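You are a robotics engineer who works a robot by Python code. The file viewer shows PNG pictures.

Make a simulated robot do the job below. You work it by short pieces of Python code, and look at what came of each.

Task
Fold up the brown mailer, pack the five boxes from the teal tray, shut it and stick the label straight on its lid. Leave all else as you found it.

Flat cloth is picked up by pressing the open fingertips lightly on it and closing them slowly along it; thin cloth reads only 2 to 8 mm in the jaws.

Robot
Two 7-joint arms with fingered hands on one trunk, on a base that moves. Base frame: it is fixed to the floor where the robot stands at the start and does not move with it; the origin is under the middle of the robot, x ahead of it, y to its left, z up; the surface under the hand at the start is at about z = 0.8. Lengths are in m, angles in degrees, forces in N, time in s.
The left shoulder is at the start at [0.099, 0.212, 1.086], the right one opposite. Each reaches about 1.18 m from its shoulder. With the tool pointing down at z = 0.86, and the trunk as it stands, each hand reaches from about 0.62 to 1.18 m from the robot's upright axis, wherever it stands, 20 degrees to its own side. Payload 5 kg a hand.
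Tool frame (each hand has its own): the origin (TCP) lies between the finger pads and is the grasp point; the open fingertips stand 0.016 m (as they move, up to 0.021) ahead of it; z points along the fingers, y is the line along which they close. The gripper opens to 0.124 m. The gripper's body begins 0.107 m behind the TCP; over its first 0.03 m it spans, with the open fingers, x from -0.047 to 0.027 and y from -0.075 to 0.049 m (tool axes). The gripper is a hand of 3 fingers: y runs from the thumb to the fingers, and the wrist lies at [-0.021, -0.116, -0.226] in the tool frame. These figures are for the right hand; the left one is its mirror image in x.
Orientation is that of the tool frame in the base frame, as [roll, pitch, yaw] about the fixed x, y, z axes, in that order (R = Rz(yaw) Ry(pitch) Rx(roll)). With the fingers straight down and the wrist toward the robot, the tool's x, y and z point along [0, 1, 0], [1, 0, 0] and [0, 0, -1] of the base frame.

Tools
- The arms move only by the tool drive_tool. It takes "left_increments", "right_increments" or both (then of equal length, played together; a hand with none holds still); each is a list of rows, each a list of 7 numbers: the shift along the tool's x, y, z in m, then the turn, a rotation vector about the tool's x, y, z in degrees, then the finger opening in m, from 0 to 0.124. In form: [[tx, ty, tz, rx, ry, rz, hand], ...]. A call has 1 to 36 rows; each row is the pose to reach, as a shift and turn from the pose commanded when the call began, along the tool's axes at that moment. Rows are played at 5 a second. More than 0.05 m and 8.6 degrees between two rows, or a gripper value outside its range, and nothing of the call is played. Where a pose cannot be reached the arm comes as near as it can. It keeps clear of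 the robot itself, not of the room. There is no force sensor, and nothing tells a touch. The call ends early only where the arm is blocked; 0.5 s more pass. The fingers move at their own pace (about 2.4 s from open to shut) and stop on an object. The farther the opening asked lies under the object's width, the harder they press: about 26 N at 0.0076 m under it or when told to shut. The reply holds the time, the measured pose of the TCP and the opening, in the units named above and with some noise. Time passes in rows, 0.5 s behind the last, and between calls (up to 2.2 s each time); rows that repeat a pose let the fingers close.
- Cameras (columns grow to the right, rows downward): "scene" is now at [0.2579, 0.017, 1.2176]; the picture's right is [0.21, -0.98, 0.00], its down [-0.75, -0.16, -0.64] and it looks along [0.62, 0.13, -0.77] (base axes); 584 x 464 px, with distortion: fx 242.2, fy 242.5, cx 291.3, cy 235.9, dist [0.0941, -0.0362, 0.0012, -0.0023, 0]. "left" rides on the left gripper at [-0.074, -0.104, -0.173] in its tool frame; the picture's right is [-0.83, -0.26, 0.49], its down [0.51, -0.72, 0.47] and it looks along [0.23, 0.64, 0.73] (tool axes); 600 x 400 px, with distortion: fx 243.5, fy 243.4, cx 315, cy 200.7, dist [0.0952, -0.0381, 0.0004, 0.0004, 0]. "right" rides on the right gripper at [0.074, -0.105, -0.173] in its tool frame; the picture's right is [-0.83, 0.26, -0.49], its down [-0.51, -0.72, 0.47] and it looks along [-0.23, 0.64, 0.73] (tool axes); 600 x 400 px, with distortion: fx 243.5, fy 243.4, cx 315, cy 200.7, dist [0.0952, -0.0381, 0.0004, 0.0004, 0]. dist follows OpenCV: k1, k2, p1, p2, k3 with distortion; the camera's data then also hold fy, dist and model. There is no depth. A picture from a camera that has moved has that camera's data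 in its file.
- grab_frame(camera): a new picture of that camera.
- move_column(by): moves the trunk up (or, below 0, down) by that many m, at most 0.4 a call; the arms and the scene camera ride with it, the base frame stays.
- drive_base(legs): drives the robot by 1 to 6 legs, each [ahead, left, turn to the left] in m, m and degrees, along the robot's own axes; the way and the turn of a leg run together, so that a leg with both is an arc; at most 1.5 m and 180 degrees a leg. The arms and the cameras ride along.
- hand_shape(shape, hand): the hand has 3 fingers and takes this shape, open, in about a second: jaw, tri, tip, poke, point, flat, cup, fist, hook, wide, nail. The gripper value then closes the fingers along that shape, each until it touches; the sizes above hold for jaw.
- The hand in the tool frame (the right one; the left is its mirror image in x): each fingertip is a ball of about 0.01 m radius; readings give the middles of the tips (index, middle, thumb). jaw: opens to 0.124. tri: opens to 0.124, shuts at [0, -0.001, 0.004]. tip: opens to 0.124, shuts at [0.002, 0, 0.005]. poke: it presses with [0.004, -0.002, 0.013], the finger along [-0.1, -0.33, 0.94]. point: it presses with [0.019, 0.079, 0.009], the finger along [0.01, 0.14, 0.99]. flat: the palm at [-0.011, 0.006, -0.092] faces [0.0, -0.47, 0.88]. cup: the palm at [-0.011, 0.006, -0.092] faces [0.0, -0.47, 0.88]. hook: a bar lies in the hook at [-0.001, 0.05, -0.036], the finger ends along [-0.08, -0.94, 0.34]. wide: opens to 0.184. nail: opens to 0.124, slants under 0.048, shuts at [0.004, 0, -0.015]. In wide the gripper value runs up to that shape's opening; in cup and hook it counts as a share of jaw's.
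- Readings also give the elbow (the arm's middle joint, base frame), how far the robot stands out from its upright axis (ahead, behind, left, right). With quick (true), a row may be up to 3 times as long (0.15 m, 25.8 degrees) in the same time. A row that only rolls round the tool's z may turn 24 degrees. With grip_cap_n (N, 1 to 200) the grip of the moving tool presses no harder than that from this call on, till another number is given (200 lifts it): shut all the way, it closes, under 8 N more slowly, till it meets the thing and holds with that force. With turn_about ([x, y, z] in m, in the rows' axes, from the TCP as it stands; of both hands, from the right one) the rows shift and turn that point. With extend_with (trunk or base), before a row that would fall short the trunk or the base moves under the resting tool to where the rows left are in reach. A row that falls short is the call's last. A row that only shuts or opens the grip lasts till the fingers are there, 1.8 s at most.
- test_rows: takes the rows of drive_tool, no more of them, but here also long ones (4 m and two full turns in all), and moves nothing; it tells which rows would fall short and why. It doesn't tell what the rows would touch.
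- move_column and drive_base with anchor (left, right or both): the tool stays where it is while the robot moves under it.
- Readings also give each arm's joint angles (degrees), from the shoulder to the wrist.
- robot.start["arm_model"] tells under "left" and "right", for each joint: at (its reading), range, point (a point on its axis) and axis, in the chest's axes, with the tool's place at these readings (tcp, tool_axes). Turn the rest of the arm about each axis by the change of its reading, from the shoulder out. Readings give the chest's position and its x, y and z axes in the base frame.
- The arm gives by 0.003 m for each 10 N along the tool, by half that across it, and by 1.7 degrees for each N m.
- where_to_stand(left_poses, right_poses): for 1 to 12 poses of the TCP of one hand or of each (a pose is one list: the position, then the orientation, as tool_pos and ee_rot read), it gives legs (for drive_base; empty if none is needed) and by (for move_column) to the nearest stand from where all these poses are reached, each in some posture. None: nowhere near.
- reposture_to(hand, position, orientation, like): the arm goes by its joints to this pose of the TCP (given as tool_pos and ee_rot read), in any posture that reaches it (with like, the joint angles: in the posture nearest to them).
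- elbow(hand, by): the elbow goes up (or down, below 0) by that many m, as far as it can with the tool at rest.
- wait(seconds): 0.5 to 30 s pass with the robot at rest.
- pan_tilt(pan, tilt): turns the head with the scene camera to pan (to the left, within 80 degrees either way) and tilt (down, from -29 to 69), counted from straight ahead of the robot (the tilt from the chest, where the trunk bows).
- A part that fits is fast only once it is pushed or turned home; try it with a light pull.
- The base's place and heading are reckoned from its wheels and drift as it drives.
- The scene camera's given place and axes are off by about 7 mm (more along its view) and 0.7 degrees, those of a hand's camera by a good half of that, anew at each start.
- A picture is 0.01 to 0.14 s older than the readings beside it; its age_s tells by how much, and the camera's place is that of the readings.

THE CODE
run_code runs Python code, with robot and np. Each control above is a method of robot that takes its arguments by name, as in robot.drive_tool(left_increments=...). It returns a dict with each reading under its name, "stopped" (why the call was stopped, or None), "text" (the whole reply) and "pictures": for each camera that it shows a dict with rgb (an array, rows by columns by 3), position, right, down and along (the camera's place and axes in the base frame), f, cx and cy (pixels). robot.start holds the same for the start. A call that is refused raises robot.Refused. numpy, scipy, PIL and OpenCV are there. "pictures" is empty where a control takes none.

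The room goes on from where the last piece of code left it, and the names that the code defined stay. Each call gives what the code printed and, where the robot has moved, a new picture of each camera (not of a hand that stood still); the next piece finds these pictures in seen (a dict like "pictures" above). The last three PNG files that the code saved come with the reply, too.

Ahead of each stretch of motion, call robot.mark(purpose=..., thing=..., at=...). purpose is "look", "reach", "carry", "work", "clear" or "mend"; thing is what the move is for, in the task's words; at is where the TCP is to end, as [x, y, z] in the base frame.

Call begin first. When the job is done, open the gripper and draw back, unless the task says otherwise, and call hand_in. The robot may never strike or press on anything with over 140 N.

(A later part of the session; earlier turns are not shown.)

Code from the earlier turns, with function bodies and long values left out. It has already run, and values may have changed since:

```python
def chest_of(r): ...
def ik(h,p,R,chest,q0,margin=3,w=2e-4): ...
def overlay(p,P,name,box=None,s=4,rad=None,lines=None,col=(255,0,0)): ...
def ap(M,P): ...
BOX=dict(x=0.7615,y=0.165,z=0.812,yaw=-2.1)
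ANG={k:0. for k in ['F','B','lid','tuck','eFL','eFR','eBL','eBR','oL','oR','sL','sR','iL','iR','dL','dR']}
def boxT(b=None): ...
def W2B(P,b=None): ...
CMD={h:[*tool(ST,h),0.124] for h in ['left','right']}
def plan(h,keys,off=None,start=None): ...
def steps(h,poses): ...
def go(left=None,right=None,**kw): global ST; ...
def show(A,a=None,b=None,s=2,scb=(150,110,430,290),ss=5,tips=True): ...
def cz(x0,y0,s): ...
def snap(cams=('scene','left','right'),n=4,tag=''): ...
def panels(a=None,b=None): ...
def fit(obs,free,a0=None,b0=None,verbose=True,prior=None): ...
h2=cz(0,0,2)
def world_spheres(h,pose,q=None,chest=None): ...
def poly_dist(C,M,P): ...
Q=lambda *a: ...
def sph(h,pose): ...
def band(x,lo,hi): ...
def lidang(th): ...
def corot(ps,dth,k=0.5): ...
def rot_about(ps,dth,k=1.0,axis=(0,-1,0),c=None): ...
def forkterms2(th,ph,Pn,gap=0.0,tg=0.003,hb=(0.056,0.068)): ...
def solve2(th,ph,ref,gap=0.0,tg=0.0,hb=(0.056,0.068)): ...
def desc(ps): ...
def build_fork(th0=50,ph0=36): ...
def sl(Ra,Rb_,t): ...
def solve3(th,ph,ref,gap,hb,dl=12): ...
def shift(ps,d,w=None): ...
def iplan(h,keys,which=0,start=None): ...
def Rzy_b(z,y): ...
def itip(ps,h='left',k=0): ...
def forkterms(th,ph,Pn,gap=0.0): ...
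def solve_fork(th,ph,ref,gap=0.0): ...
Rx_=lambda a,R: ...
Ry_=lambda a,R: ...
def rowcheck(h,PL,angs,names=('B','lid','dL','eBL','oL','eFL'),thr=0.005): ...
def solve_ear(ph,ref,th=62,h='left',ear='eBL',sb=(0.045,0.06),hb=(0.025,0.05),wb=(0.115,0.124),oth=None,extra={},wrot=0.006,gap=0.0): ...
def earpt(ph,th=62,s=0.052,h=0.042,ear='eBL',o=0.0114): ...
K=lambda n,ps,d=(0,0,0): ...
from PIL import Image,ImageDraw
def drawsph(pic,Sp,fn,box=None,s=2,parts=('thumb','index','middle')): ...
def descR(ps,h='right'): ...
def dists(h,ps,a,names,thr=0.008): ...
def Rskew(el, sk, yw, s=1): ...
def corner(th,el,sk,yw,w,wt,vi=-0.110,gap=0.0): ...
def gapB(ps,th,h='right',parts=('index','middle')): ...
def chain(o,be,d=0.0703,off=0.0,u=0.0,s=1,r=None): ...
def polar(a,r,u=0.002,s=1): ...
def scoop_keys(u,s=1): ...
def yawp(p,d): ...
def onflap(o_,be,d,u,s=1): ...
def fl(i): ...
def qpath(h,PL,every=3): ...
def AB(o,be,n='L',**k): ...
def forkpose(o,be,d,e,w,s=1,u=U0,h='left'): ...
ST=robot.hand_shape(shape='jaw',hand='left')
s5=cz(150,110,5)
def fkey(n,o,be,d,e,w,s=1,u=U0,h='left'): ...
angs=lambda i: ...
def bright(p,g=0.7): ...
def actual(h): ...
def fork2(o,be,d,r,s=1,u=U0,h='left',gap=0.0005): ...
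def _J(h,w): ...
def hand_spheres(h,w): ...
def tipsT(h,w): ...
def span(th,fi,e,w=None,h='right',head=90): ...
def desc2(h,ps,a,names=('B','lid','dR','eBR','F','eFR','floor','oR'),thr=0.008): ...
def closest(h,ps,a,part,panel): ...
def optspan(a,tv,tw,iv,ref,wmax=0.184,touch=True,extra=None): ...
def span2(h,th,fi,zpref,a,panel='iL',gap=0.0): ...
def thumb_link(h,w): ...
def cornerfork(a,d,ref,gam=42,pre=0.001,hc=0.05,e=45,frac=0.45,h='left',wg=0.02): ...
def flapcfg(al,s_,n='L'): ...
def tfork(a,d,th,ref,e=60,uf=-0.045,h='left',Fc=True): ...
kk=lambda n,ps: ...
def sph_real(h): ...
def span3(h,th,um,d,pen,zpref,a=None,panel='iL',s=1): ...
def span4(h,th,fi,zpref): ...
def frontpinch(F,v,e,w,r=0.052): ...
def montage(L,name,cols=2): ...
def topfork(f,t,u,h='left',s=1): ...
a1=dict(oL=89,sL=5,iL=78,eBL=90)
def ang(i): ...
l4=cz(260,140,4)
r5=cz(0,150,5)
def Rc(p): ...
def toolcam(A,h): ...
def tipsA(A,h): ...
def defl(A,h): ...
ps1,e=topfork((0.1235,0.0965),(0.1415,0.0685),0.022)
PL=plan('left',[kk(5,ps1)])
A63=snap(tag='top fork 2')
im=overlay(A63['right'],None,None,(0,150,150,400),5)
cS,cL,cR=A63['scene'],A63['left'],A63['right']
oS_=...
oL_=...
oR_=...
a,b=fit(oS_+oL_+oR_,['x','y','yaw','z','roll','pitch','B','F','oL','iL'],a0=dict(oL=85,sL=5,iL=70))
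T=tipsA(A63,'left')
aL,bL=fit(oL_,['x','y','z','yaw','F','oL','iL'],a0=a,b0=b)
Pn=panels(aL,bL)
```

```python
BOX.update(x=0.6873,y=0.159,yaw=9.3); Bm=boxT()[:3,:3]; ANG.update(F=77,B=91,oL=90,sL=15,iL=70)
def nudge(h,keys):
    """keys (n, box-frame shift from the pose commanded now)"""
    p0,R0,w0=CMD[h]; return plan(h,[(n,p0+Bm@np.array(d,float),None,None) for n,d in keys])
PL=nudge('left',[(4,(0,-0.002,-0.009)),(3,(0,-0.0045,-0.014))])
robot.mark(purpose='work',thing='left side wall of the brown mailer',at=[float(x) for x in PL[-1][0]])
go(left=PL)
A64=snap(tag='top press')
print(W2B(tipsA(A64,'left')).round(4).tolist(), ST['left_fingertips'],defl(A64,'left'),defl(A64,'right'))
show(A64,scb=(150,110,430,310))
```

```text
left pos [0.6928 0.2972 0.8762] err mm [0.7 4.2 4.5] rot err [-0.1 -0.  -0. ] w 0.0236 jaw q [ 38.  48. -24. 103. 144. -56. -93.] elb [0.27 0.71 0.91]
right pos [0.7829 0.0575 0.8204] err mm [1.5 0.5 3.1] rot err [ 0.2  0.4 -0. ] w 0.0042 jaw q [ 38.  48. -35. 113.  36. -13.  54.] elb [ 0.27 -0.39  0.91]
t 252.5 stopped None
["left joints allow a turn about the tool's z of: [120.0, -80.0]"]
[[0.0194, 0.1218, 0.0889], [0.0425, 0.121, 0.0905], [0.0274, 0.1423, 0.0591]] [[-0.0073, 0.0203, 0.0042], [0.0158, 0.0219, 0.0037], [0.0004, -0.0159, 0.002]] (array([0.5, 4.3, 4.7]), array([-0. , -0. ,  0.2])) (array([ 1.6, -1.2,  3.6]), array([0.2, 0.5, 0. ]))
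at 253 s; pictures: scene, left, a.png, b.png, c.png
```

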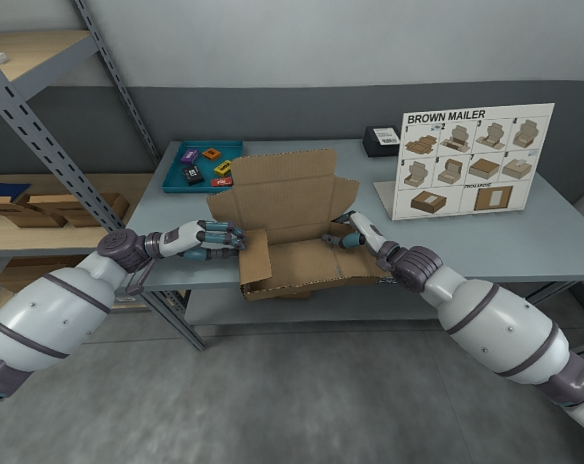

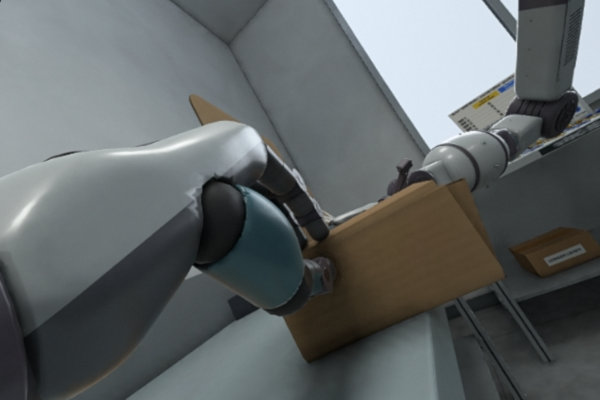

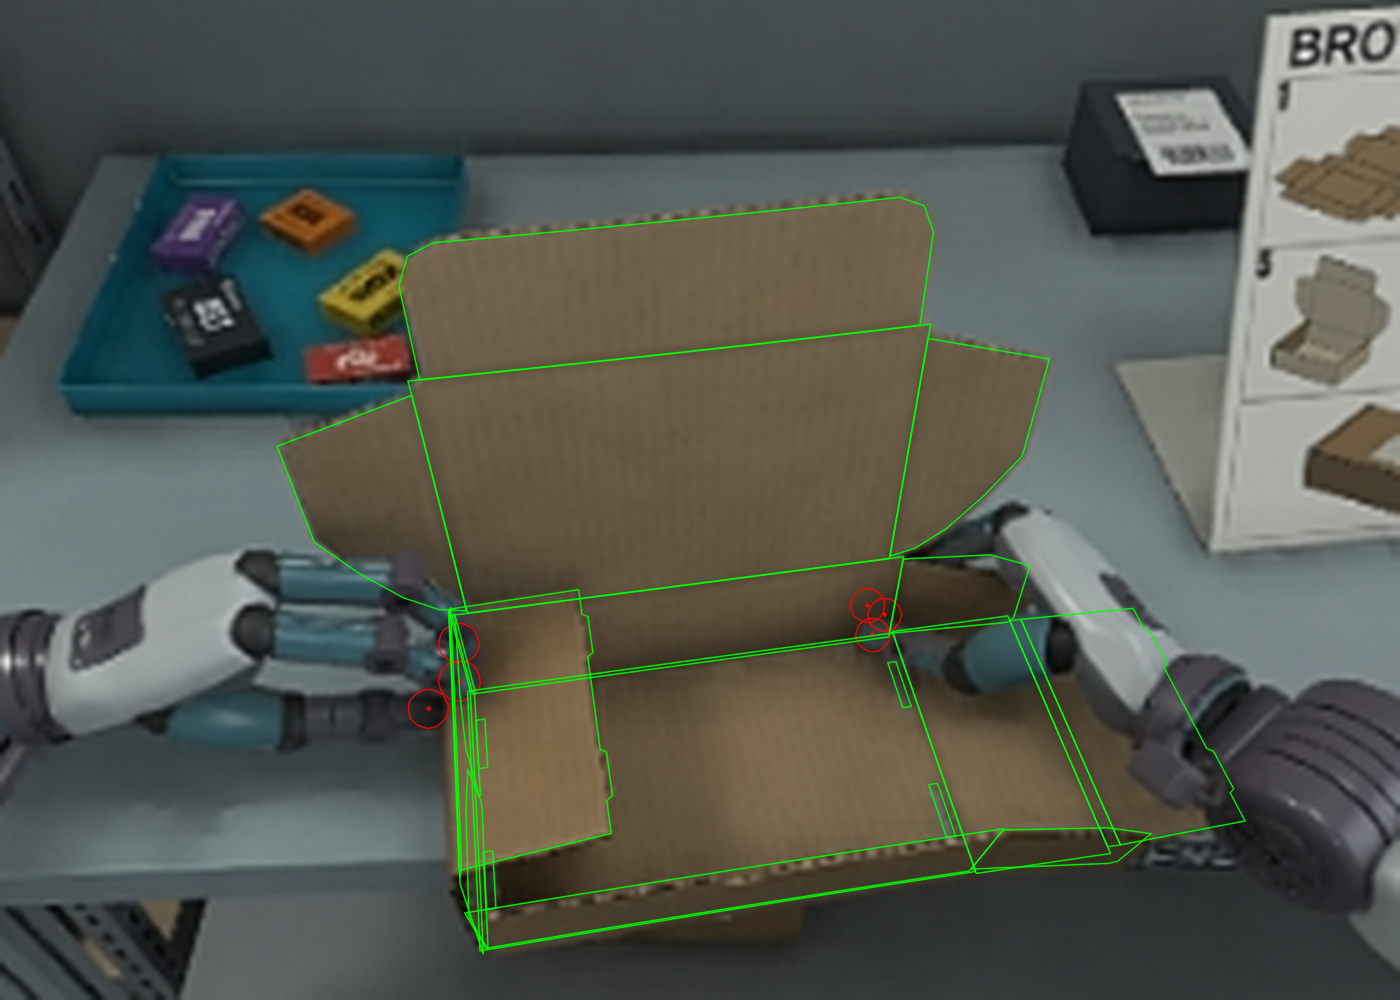

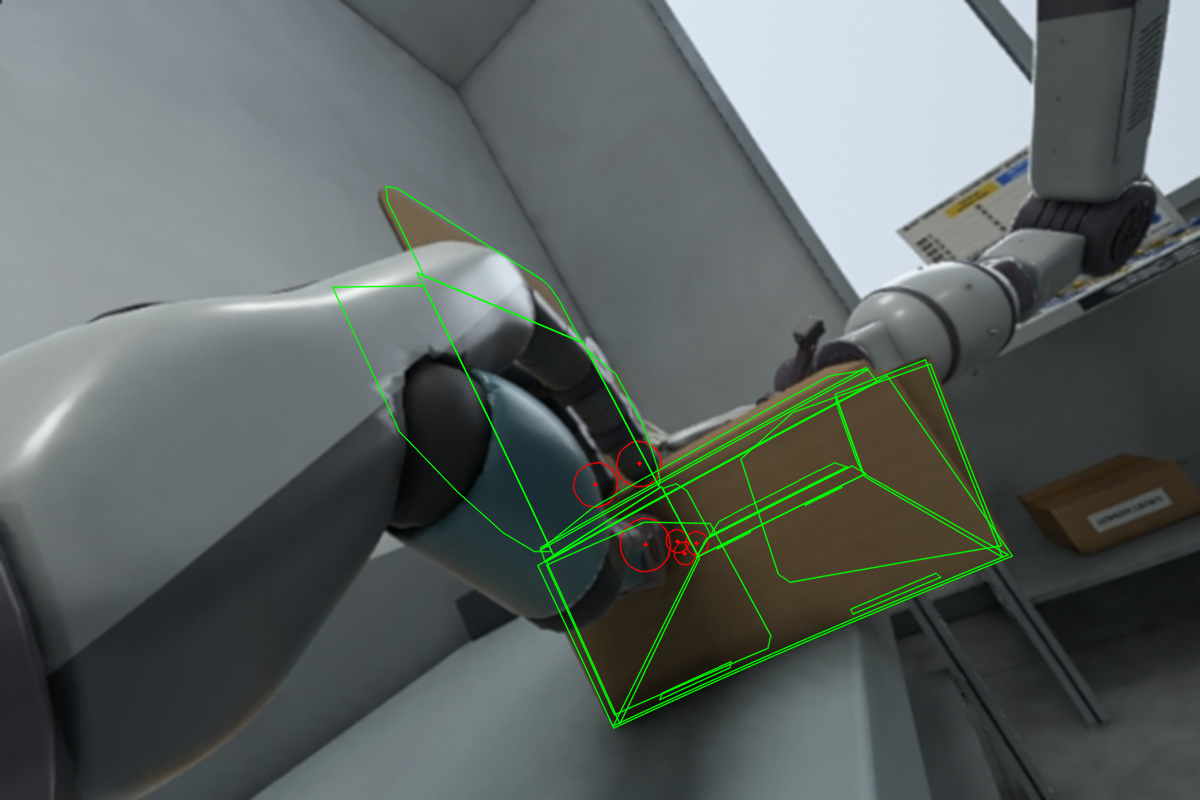

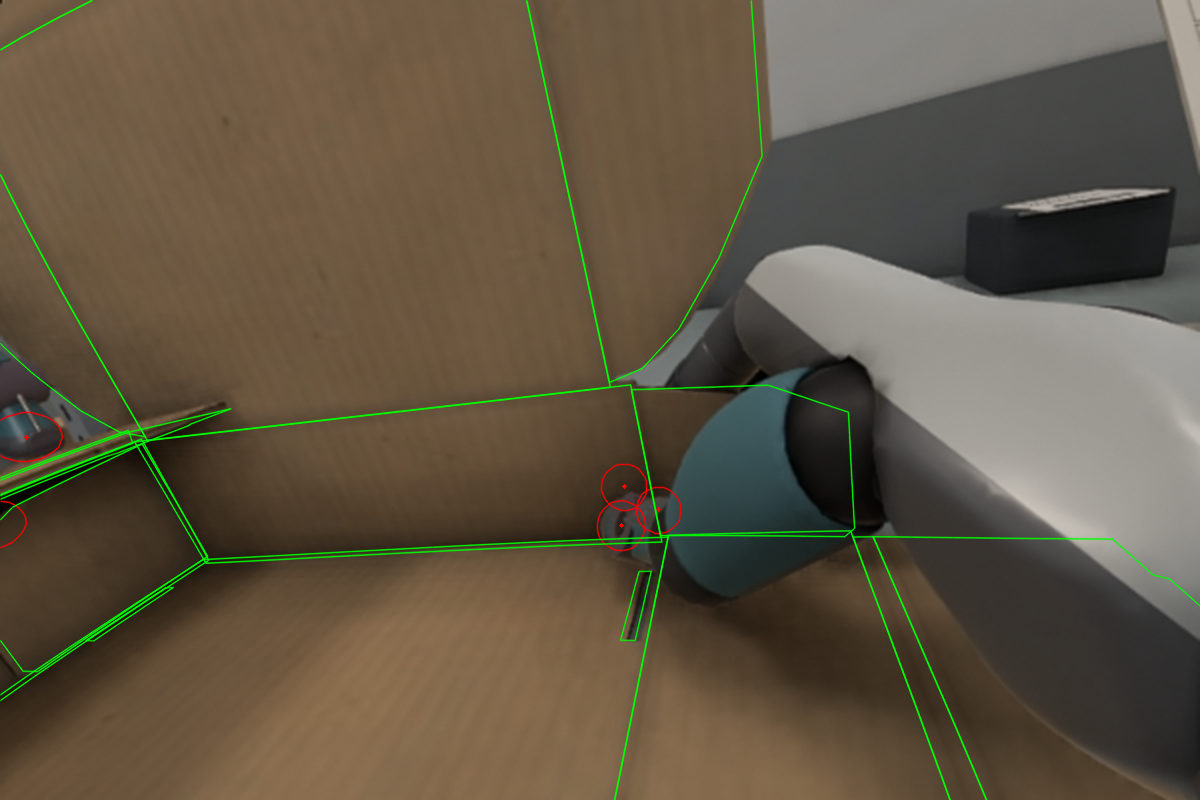

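```python
ANG.update(F=77,B=91,oL=90,sL=15,iL=70,eBR=0)
pR,RR,wR=CMD['right']; print((Bm.T@RR).round(2)); print(W2B(tipsA(A64,'right')).round(3))
ch=chest_of(ST); qR=np.array(ST['right_joint angles']); qL=np.array(ST['left_joint angles'])
def touch(h,R,w,panel,a,at,parts=('index','middle','thumb'),gap=0.0):
    """tips' centre brought along the panel's outer normal over flat point at=(u,v) till the hand touches"""
    Pn=panels(a); M,P=Pn[panel]; n=-M[:3,2]; X=ap(M,[at[0],at[1],-0.0028]); c=tipsT(h,w).mean(0)
    p=X+n*0.06-R@c
    for it in range(12):
        Sp=sph(h,[p,R,w]); d=min((poly_dist(Sp[k][:,:3],M,P)-Sp[k][:,3]).min() for k in parts); p=p-n*(d-gap)
    return [p,R,w]
SL=world_spheres('left',CMD['left'],qL,ch); SLa=np.concatenate(list(SL.values()))
def evalp(h,ps,a,q0,names=('F','eFR','B','lid','floor','iL','oR','iR','sL')):
    q,e,ea=ik(h,ps[0],ps[1],ch,q0); Sp=world_spheres(h,ps,q,ch); Pn=panels(a)
    dd={k[:3]+'-'+n:round(1e3*(poly_dist(v[:,:3],*Pn[n])-v[:,3]).min()) for k,v in Sp.items() for n in names}
    o=min((np.linalg.norm(v[:,None,:3]-SLa[:,:3],axis=-1)-v[:,3:4]-SLa[:,3]).min() for v in Sp.values())
    return np.round(q).astype(int).tolist(),round(e*1e3),round(ea),round(o*1e3),{k:d for k,d in dd.items() if d<8}
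for hd,e,ro in [(60,45,0),(60,60,0),(45,45,0),(75,45,0),(75,45,-45),(60,45,-45),(60,45,45),(75,55,-80),(90,55,-90),(90,45,-60),(80,35,-45)]:
    R=Q(hd,e,ro)
    p1=touch('right',R,0,'F',dict(F=77),(-0.0818-0.052,0.085)); p2=touch('right',R,0,'F',dict(F=91),(-0.0818-0.052,0.085))
    p3=touch('right',R,0,'iL',dict(F=90,sL=90,iL=0),(-0.02,0.209+0.048)); p4=touch('right',R,0,'iL',dict(F=90,sL=90,iL=90),(-0.02,0.209+0.045))
    print(hd,e,ro)
    for p,a in((p1,dict(F=77)),(p2,dict(F=91)),(p3,dict(F=90,sL=90,iL=0)),(p4,dict(F=90,sL=90,iL=90))): print('   ',W2B(p[0]).round(3),evalp('right',p,a,qR))
```

```text
[[-0.21  0.89  0.41]
 [ 0.69 -0.16  0.7 ]
 [ 0.69  0.43 -0.58]]
[[ 0.087 -0.114  0.023]
 [ 0.09  -0.126  0.009]
 [ 0.072 -0.114  0.014]]
60 45 0
    [-0.129  0.081  0.043] ([55, 55, -70, 133, 17, -6, 26], 0, 0, 113, {'mid-F': 0})
    [-0.111  0.081  0.052] ([58, 55, -71, 132, 19, -6, 27], 0, 0, 96, {'mid-F': 0, 'mid-iL': 4})
    [-0.025  0.07   0.094] ([77, 54, -80, 125, 24, -3, 33], 0, 0, 35, {'thu-iL': 0})
    [-0.025  0.097  0.028] ([68, 48, -76, 120, 44, -2, 6], 0, 0, 13, {'ind-iL': 0, 'ind-sL': 5, 'thu-F': -19, 'thu-floor': 7, 'pal-F': -10, 'wri-F': -5, 'wri-eFR': -4})
60 60 0
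    [-0.132  0.082  0.044] ([63, 53, -72, 137, 33, -27, 17], 0, 0, 107, {'mid-F': 0})
    [-0.114  0.082  0.053] ([64, 52, -70, 136, 37, -28, 15], 0, 0, 91, {'mid-F': 0, 'mid-iL': 2})
    [-0.025  0.071  0.092] ([69, 48, -63, 128, 58, -31, 1], 0, 0, 33, {'thu-iL': 0})
    [-0.025  0.093  0.029] ([60, 43, -60, 123, 55, -31, -6], 0, 0, 3, {'ind-iL': 0, 'ind-sL': 0, 'thu-F': -4})
45 45 0
    [-0.129  0.083  0.043] ([29, 46, -48, 138, 4, -20, 26], 0, 0, 114, {'mid-F': 0})
    [-0.111  0.083  0.052] ([32, 45, -49, 137, 6, -21, 27], 0, 0, 97, {'mid-F': 0, 'mid-iL': 4})
    [-0.026  0.072  0.094] ([48, 45, -52, 132, 16, -23, 28], 0, 0, 36, {'thu-iL': 0})
    [-0.026  0.097  0.028] ([44, 40, -54, 126, 10, -18, 26], 0, 0, 18, {'ind-iL': 0, 'ind-sL': 4, 'thu-F': -17, 'thu-floor': 7, 'pal-F': 5})
75 45 0
    [-0.128  0.08   0.043] ([81, 56, -93, 126, -4, 11, 55], 0, 0, 112, {'mid-F': 0})
    [-0.11   0.08   0.052] ([82, 55, -92, 125, -8, 11, 61], 0, 0, 95, {'mid-F': 0, 'mid-iL': 3})
    [-0.024  0.069  0.094] ([95, 52, -97, 117, 0, 16, 63], 0, 0, 32, {'thu-iL': 0})
    [-0.024  0.098  0.028] ([89, 47, -97, 112, 5, 16, 52], 0, 0, 9, {'ind-iL': 0, 'ind-sL': 6, 'mid-iL': 6, 'mid-sL': 7, 'thu-F': 4, 'thu-floor': 7, 'pal-F': -7, 'pal-eFR': -6, 'cam-F': 7, 'wri-F': -32, 'wri-eFR': -37, 'for-eFR': 7})
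75 45 -45
    [-0.123  0.079  0.043] ([76, 50, -78, 118, -49, 43, 68], 0, 0, 118, {'thu-F': 0})
    [-0.106  0.079  0.051] ([78, 49, -78, 117, -48, 44, 68], 0, 0, 100, {'mid-F': 5, 'thu-F': 0})
    [-0.021  0.068  0.092] ([89, 45, -82, 107, -38, 49, 65], 0, 0, 32, {'ind-iL': 6, 'thu-iL': 0})
    [-0.021  0.096  0.027] ([82, 41, -80, 103, -43, 48, 63], 0, 0, 29, {'ind-iL': 7, 'mid-iL': 0, 'mid-sL': 2, 'cam-F': 3, 'cam-eFR': 3})
60 45 -45
    [-0.118  0.079  0.045] ([82, 54, -88, 125, -51, 22, 71], 0, 0, 110, {'mid-F': 0})
    [-0.104  0.079  0.051] ([76, 53, -80, 124, -57, 26, 78], 0, 0, 95, {'mid-F': 0, 'thu-F': 6})
    [-0.023  0.068  0.092] ([97, 50, -95, 116, -31, 26, 62], 0, 0, 32, {'ind-iL': 6, 'thu-iL': 0})
    [-0.023  0.095  0.027] ([94, 45, -98, 112, -27, 23, 53], 0, 0, 28, {'ind-F': 7, 'ind-iL': 5, 'mid-iL': 0, 'mid-sL': 0, 'cam-F': 0, 'wri-F': 5, 'wri-eFR': 6})
60 45 45
    [-0.14   0.084  0.043] ([15, 33, -36, 141, 6, -35, 44], 0, 0, 121, {'mid-F': 0})
    [-0.119  0.084  0.054] ([19, 34, -37, 140, 7, -37, 46], 0, 0, 103, {'mid-F': 0, 'mid-iL': 1})
    [-0.025  0.073  0.092] ([37, 35, -40, 134, 14, -41, 52], 0, 0, 33, {'mid-iL': 2, 'thu-iL': 0})
    [-0.025  0.1    0.03 ] ([32, 30, -41, 128, 10, -36, 48], 0, 0, 19, {'ind-iL': 0, 'thu-F': -17, 'pal-F': 2})
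75 55 -80
    [-0.138  0.079  0.041] ([92, 43, -88, 120, -64, 59, 65], 0, 0, 129, {'thu-F': 0})
    [-0.117  0.079  0.053] ([94, 42, -88, 117, -62, 60, 64], 0, 0, 109, {'thu-F': 0})
    [-0.019  0.068  0.091] ([104, 37, -91, 104, -51, 65, 56], 0, 0, 33, {'ind-iL': 0, 'thu-iL': 3, 'pal-lid': -2, 'wri-lid': -30})
    [-0.019  0.092  0.029] ([88, 33, -78, 101, -64, 71, 60], 0, 0, 37, {'ind-F': 1, 'mid-F': 4, 'mid-iL': 0, 'mid-sL': 6, 'pal-lid': -30, 'wri-lid': -45, 'for-lid': -2})
90 55 -90
    [-0.15   0.08   0.038] ([96, 36, -90, 116, -63, 73, 50], 0, 0, 123, {'thu-F': 0})
    [-0.124  0.08   0.054] ([98, 35, -90, 113, -60, 75, 48], 0, 0, 102, {'thu-F': 0, 'thu-iL': -1})
    [-0.017  0.069  0.092] ([104, 30, -89, 98, -53, 83, 41], 0, 0, 33, {'ind-iL': 0, 'thu-iL': 5, 'pal-lid': -14, 'cam-lid': -12, 'wri-lid': 4})
    [-0.017  0.095  0.029] ([93, 27, -82, 94, -63, 86, 42], 0, 0, 28, {'mid-F': 0, 'mid-iL': 0, 'pal-lid': -41, 'cam-lid': -11, 'wri-lid': -32, 'for-lid': -40})
90 45 -60
    [-0.15   0.079  0.036] ([83, 44, -82, 114, -50, 64, 54], 0, 0, 141, {'thu-F': 0, 'cam-F': -8, 'cam-eFR': -10})
    [-0.129  0.079  0.052] ([86, 43, -83, 112, -47, 64, 54], 0, 0, 121, {'thu-F': 0, 'cam-F': 4, 'cam-eFR': 4})
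    [-0.019  0.068  0.09 ] ([90, 36, -78, 97, -43, 75, 53], 0, 0, 34, {'ind-iL': 2, 'thu-iL': 0, 'pal-lid': -41, 'wri-lid': -34, 'for-lid': 1})
    [-0.019  0.094  0.027] ([85, 32, -78, 93, -47, 74, 50], 0, 0, 34, {'mid-iL': 0, 'pal-lid': -42, 'wri-lid': -40, 'for-lid': -18})
80 35 -45
    [-0.128  0.079  0.041] ([68, 47, -70, 113, -41, 53, 53], 0, 0, 124, {'thu-F': 0, 'pal-F': 4, 'pal-eFR': 6, 'wri-F': 0, 'wri-eFR': -13})
    [-0.112  0.079  0.05 ] ([71, 47, -72, 112, -39, 53, 53], 0, 0, 107, {'thu-F': 0, 'wri-F': 1, 'wri-eFR': -9})
    [-0.021  0.068  0.092] ([82, 43, -75, 102, -31, 57, 52], 0, 0, 34, {'ind-iL': 7, 'thu-iL': 0})
    [-0.021  0.097  0.026] ([77, 38, -75, 97, -35, 58, 49], 0, 0, 30, {'ind-iL': 7, 'mid-iL': 0, 'thu-floor': 7, 'pal-lid': 3, 'cam-floor': 0, 'cam-oR': 0, 'wri-B': 3, 'wri-lid': -2})
at 253 s; pictures: none, as the robot has not moved
```

```python
PL=nudge('left',[(2,(0,0,-0.003))])
pR,RR,wR=CMD['right']
k1=[pR+Bm@np.array([-0.005,-0.004,0.012]),RR,0.022]
PR=[list(CMD['right'])]*2+plan('right',[(4,*k1)])
desc2('right',k1,dict(),thr=0.01)
robot.mark(purpose='clear',thing='back wall of the brown mailer',at=[float(x) for x in k1[0]])
go(left=PL,right=PR)
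A65=snap(tag='right opened')
print(W2B(tipsA(A65,'left')).round(4).tolist(), ST['left_fingertips'],defl(A65,'left'),defl(A65,'right'))
print(W2B(tipsA(A65,'right')).round(4).tolist())
show(A65,scb=(150,110,430,310))
```

```text
w 0.022 [[0.09, -0.114, 0.039], [0.095, -0.131, 0.021], [0.054, -0.114, 0.015]] {'in-B': -2, 'in-dR': 2, 'in-eBR': -1, 'mi-B': 3, 'mi-eBR': 3, 'th-floor': 5, 'th-oR': 10, 'th-table': 7}
left pos [0.6932 0.2943 0.8721] err mm [1.1 1.3 3.4] rot err [-0.3 -0.  -0. ] w 0.0236 jaw q [ 38.  47. -24. 102. 144. -57. -93.] elb [0.27 0.72 0.9 ]
right pos [0.7785 0.0536 0.8301] err mm [1.4 1.4 0.8] rot err [ 0.6  0.5 -0.2] w 0.0263 jaw q [ 37.  48. -33. 114.  36. -14.  55.] elb [ 0.26 -0.4   0.91]
t 254.4 stopped None
["left joints allow a turn about the tool's z of: [120.0, -80.0]", "right joints allow a turn about the tool's z of: [150.0, -300.0]"]
[[0.0191, 0.1172, 0.0862], [0.0432, 0.1155, 0.0875], [0.0284, 0.1385, 0.0563]] [[-0.0084, 0.0208, 0.0052], [0.0157, 0.0225, 0.0055], [0.0004, -0.0159, 0.002]] (array([1.5, 0.7, 5. ]), array([-0.4, -0.1, -0.2])) (array([0.4, 0.5, 0.3]), array([ 0.5,  0.6, -0.1]))
[[0.093, -0.1141, 0.0409], [0.0958, -0.1301, 0.022], [0.0537, -0.1139, 0.0171]]
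at 254 s; pictures: scene, right, left, a.png, b.png, c.png
```

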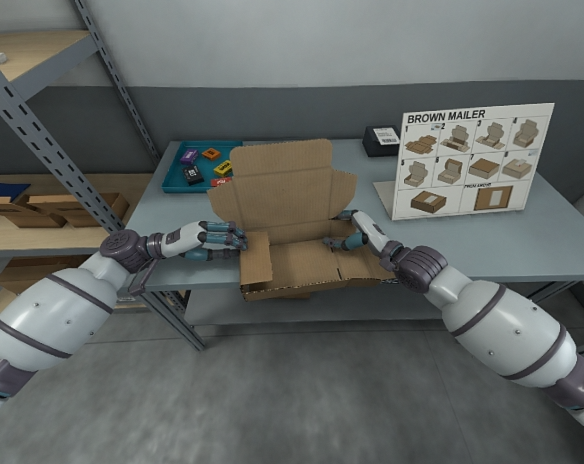

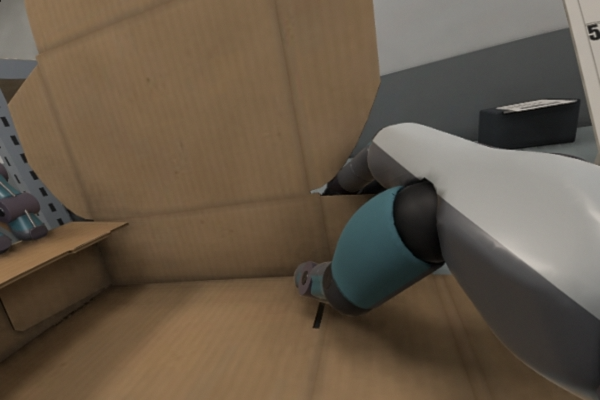

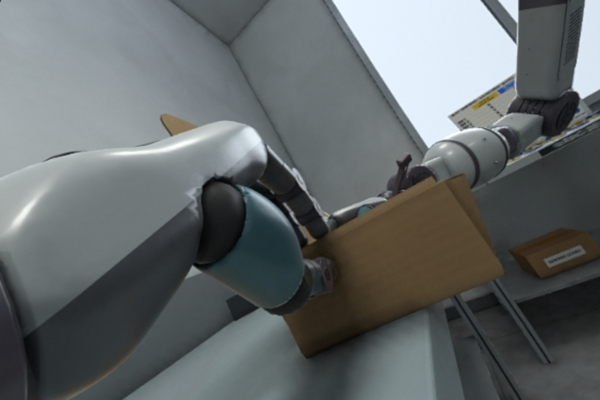

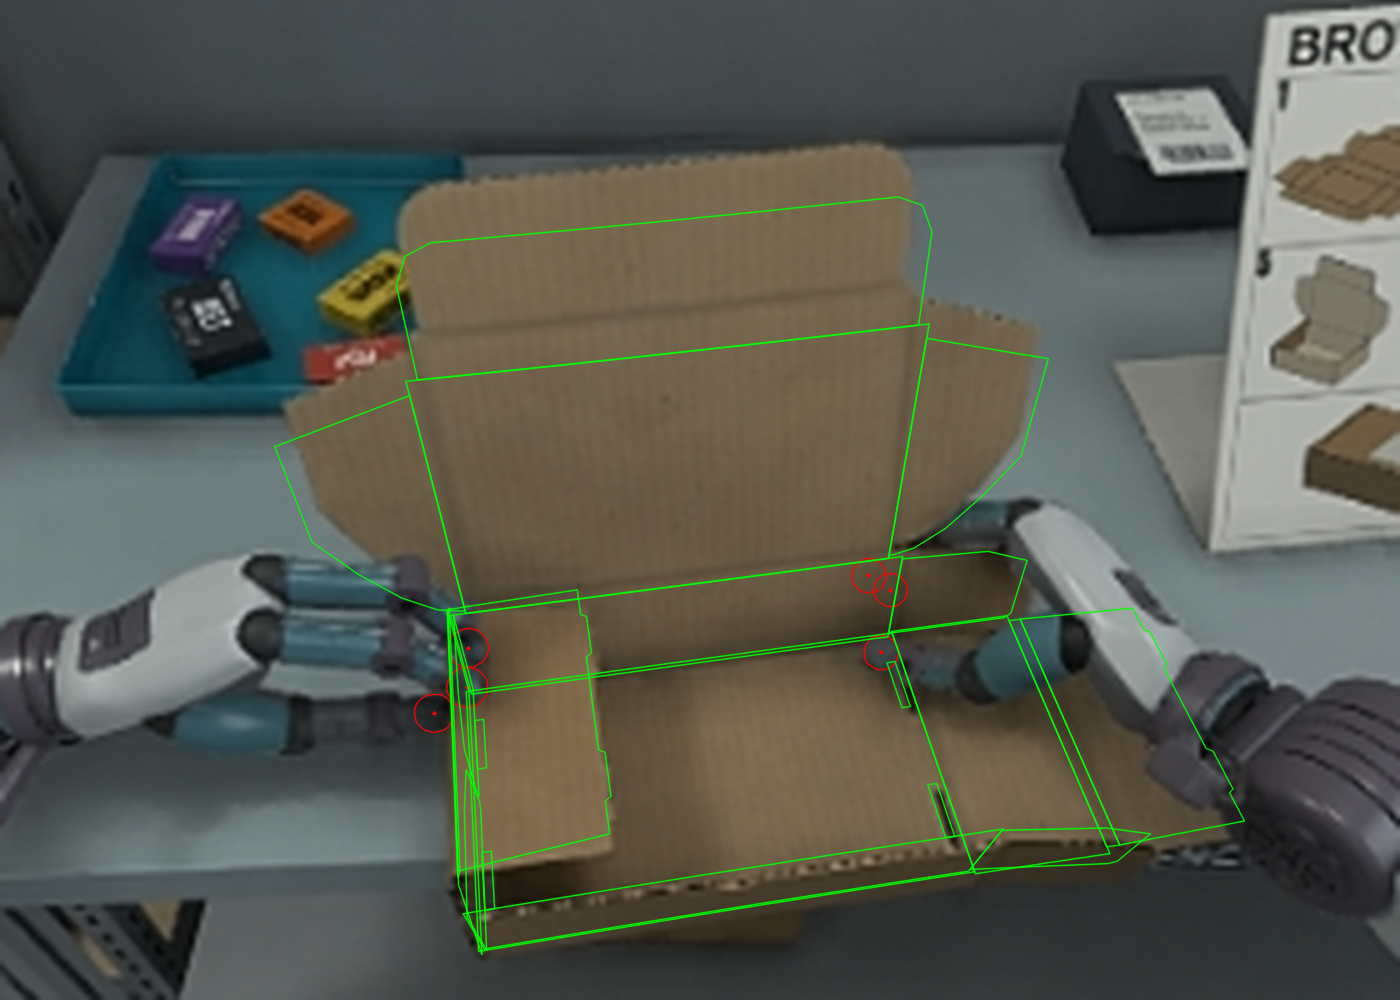

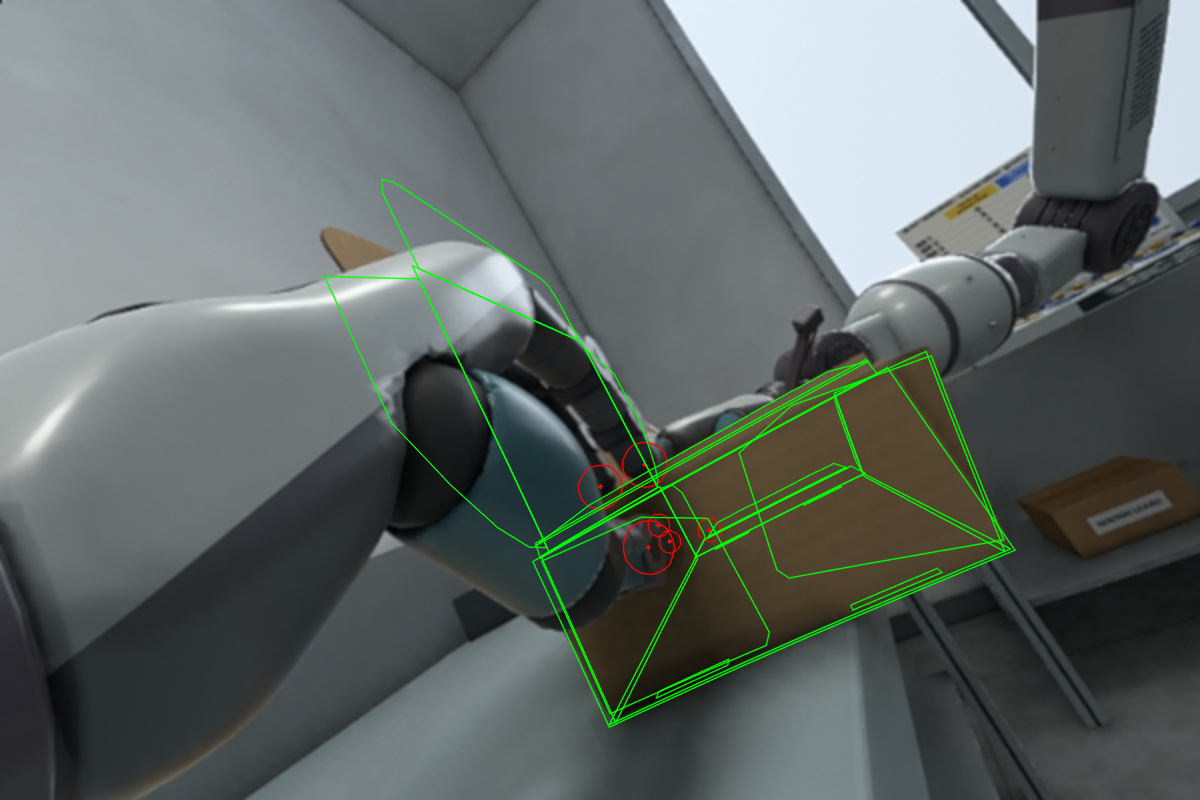

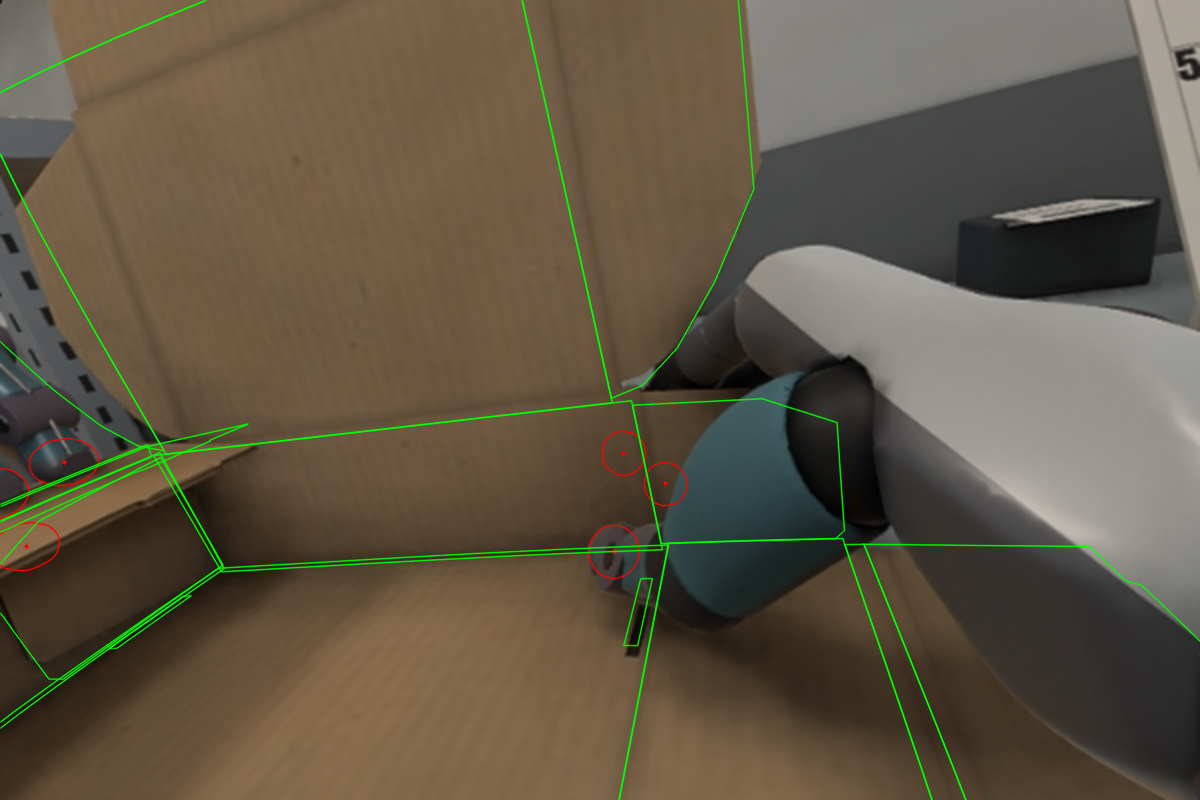

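```python
overlay(A65['scene'],None,'a.png',(150,110,430,310),5)
overlay(A65['left'],None,'b.png',(260,140,540,400),4)
im=overlay(A65['right'],None,None,(0,150,350,400),4); Image.fromarray(np.clip(im*1.9,0,255).astype(np.uint8)).save('c.png')
```

```text
at 254 s; pictures: a.png, b.png, c.png
```

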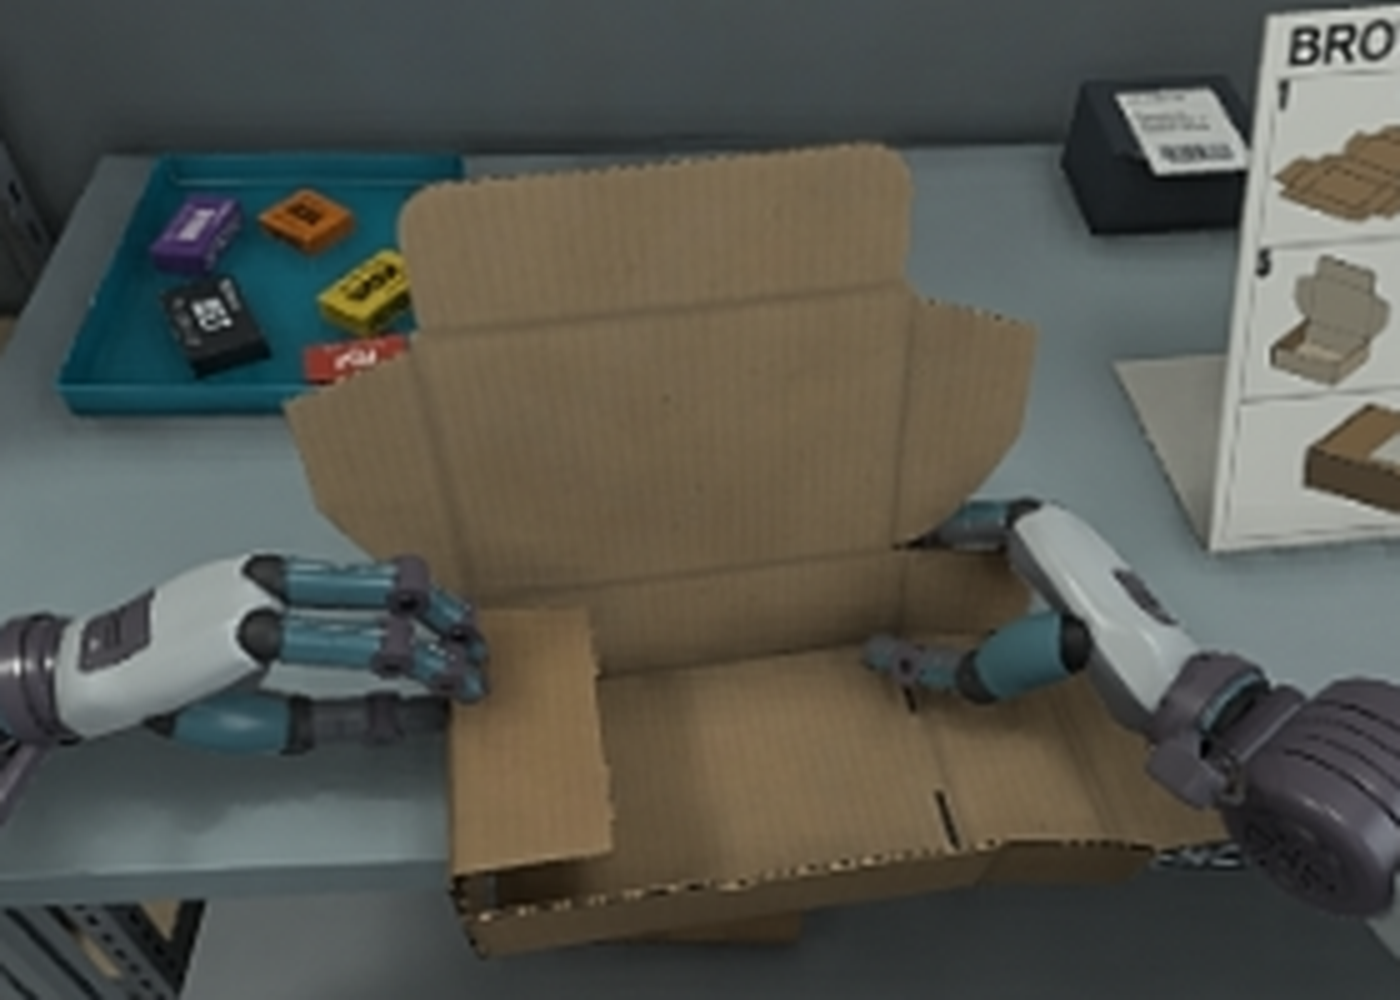

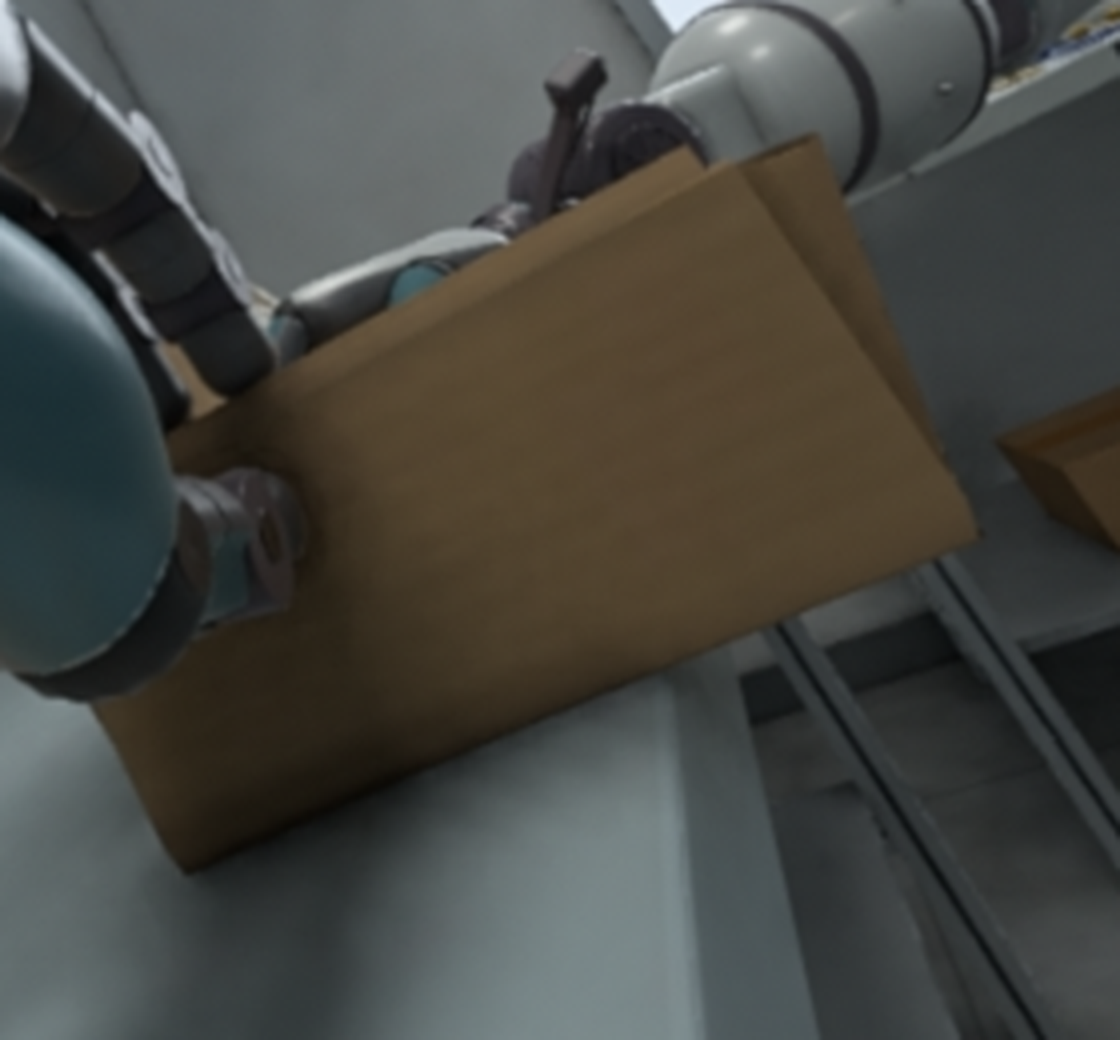

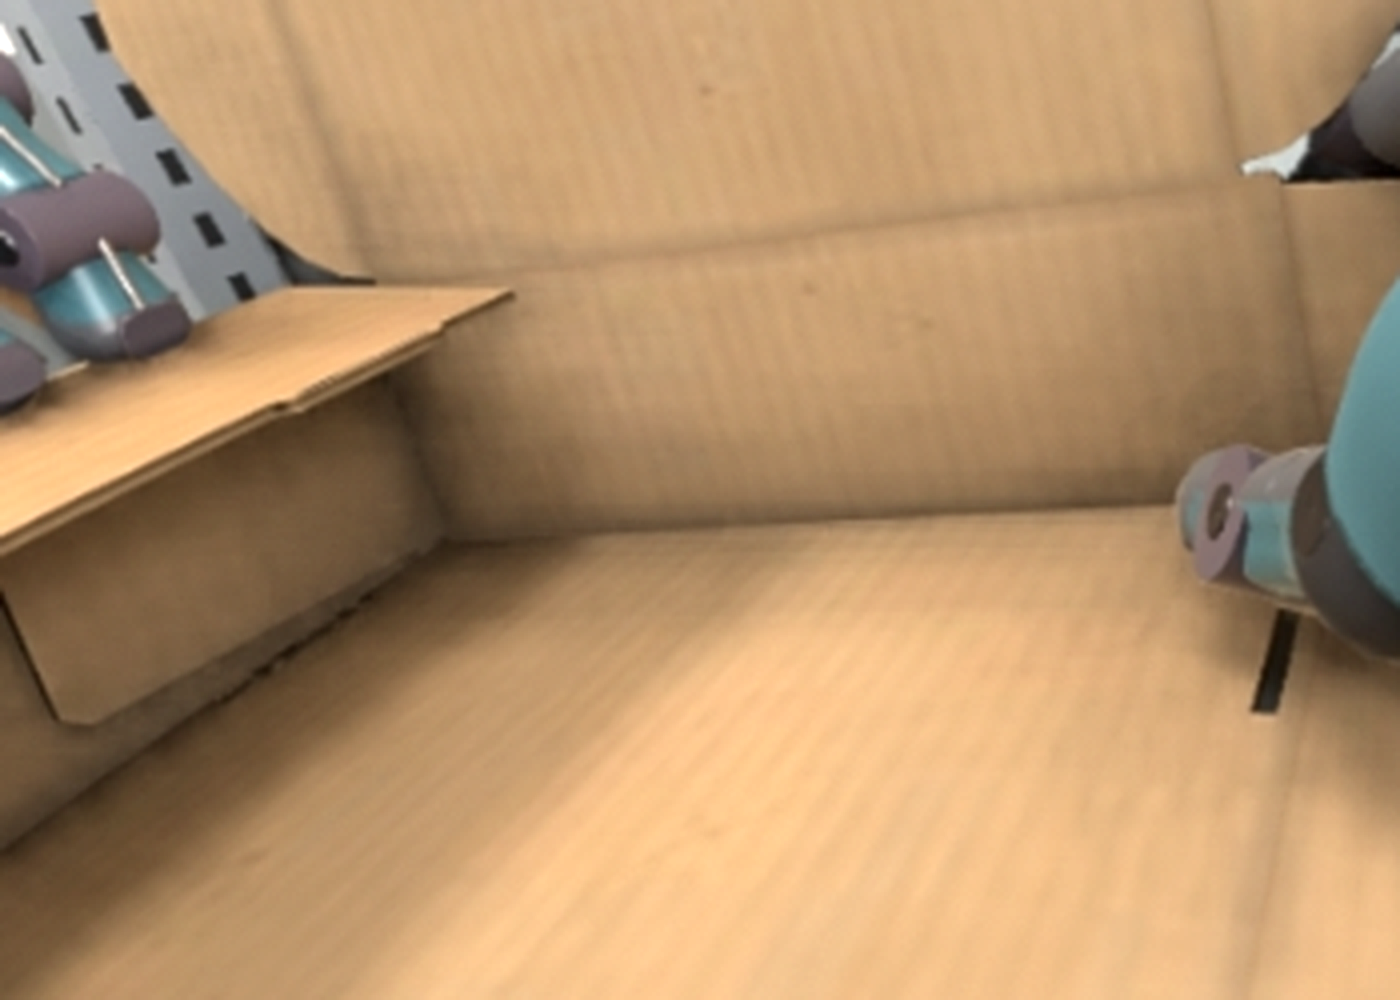

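```python
cS,cL,cR=A65['scene'],A65['left'],A65['right']; r4=cz(0,150,4)
oS_=[(cS,'dL',(.286,.181),s5(285,404)),(cS,'dR',(.286,-.181),s5(1038,326)),(cS,'lid',(.315,.118),s5(416,337)),(cS,'lid',(.315,-.118),s5(906,283)),
(cS,'iL',(-.0757,.2793,-.0014),s5(612,853)),(cS,'iL',(.0757,.2793,-.0014),s5(586,610)),(cS,'F',(-.155,.1262,-.0014),s5(478,920)),(cS,'floor',(-.0265,-.1225),s5(940,792)),(cS,'floor',(-.06,-.1225),s5(956,845)),(cS,'B',(.155,-.1262),s5(905,547))]
oL_=[(cL,'oL',(.083,.129,-.0028),l4(188,874)),(cL,'oL',(-.083,.129,-.0028),l4(980,540)),(cL,'oL',(-.083,.202,-.0028),l4(737,165)),(cL,'sL',(-.079,.209,-.0028),l4(687,146)),(cL,'F',(-.155,.1262,-.0028),l4(817,134)),
(cL,'oL',((.083,.129,-.0028),(.083,.202,-.0028)),l4(92,705))]
oR_=[(cR,'iL',(.0757,.2793,-.0014),r4(514,293)),(cR,'floor',(.0804,.1248),r4(445,542)),(cR,'floor',(.0265,-.1225),r4(1264,712)),(cR,'iL',(.079,.209,-.0028),r4(288,288)),(cR,'B',(.155,-.1262),r4(1282,182)),(cR,'floor',((.0804,.12),(.0804,-.12)),r4(1170,507)),
(cR,'eBL',(.0852,.199),r4(95,727)),(cR,'eBL',(.089,.2025),r4(60,718))]
a,b=fit(oS_+oL_+oR_,['x','y','yaw','z','roll','pitch','B','lid','F','oL','sL','iL','eBL'],a0=dict(oL=90,sL=15,iL=85,B=84))
T=tipsA(A65,'left'); Pn=panels(a,b); print(W2B(T,b).round(4).tolist(),[ (poly_dist(T,*Pn[n])).round(4) for n in ('oL','iL')])
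T=tipsA(A65,'right'); print(W2B(T,b).round(4).tolist(),[ (poly_dist(T,*Pn[n])).round(4) for n in ('B','eBR')])
print(W2B(ap(Pn['eBL'][0],Pn['eBL'][1]),b).round(4)); print(W2B(ap(Pn['eFL'][0],Pn['eFL'][1]),b).round(4))
show(A65,a,b,scb=(150,110,430,310))
```

```text
{'x': (np.float64(0.6839), np.float64(0.7)), 'y': (np.float64(0.1558), np.float64(0.6)), 'yaw': (np.float64(8.1106), np.float64(0.4)), 'z': (np.float64(0.8046), np.float64(0.7)), 'roll': (np.float64(-0.4778), np.float64(0.3)), 'pitch': (np.float64(0.339), np.float64(0.3)), 'B': (np.float64(84.1), np.float64(0.8)), 'lid': (np.float64(-2.3), np.float64(1.5)), 'F': (np.float64(78.4), np.float64(0.7)), 'oL': (np.float64(88.4), np.float64(2.0)), 'sL': (np.float64(22.7), np.float64(20.4)), 'iL': (np.float64(74.7), np.float64(19.4)), 'eBL': (np.float64(85.5), np.float64(1.9))}
res [0.2 0.1 1.1 2.3 1.  1.1 3.5 0.4 0.3 0.7 3.2 4.7 0.7 1.6 0.6 0.7 0.3 1.6 1.2 1.4 0.6 0.1 1.1 0.9]
[[0.02, 0.1195, 0.0855], [0.0441, 0.1183, 0.0869], [0.029, 0.1413, 0.0558]] [array([0.0167, 0.0185, 0.0093]), array([0.0068, 0.0084, 0.0243])]
[[0.0989, -0.1099, 0.0388], [0.1021, -0.1257, 0.0197], [0.0598, -0.1103, 0.0147]] [array([0.0114, 0.0166, 0.0222]), array([0.0194, 0.0166, 0.027 ])]
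[[0.082  0.1248 0.002 ]
 [0.0099 0.1305 0.0095]
 [0.0068 0.1308 0.0136]
 [0.0117 0.1308 0.0614]
 [0.0383 0.1288 0.0714]
 [0.0891 0.1248 0.0694]]
[[-0.0825  0.1248  0.0019]
 [-0.0113  0.1223  0.0165]
 [-0.0086  0.1221  0.0209]
 [-0.0182  0.1221  0.068 ]
 [-0.0457  0.123   0.0753]
 [-0.0961  0.1248  0.0683]]
at 254 s; pictures: a.png, b.png, c.png
```

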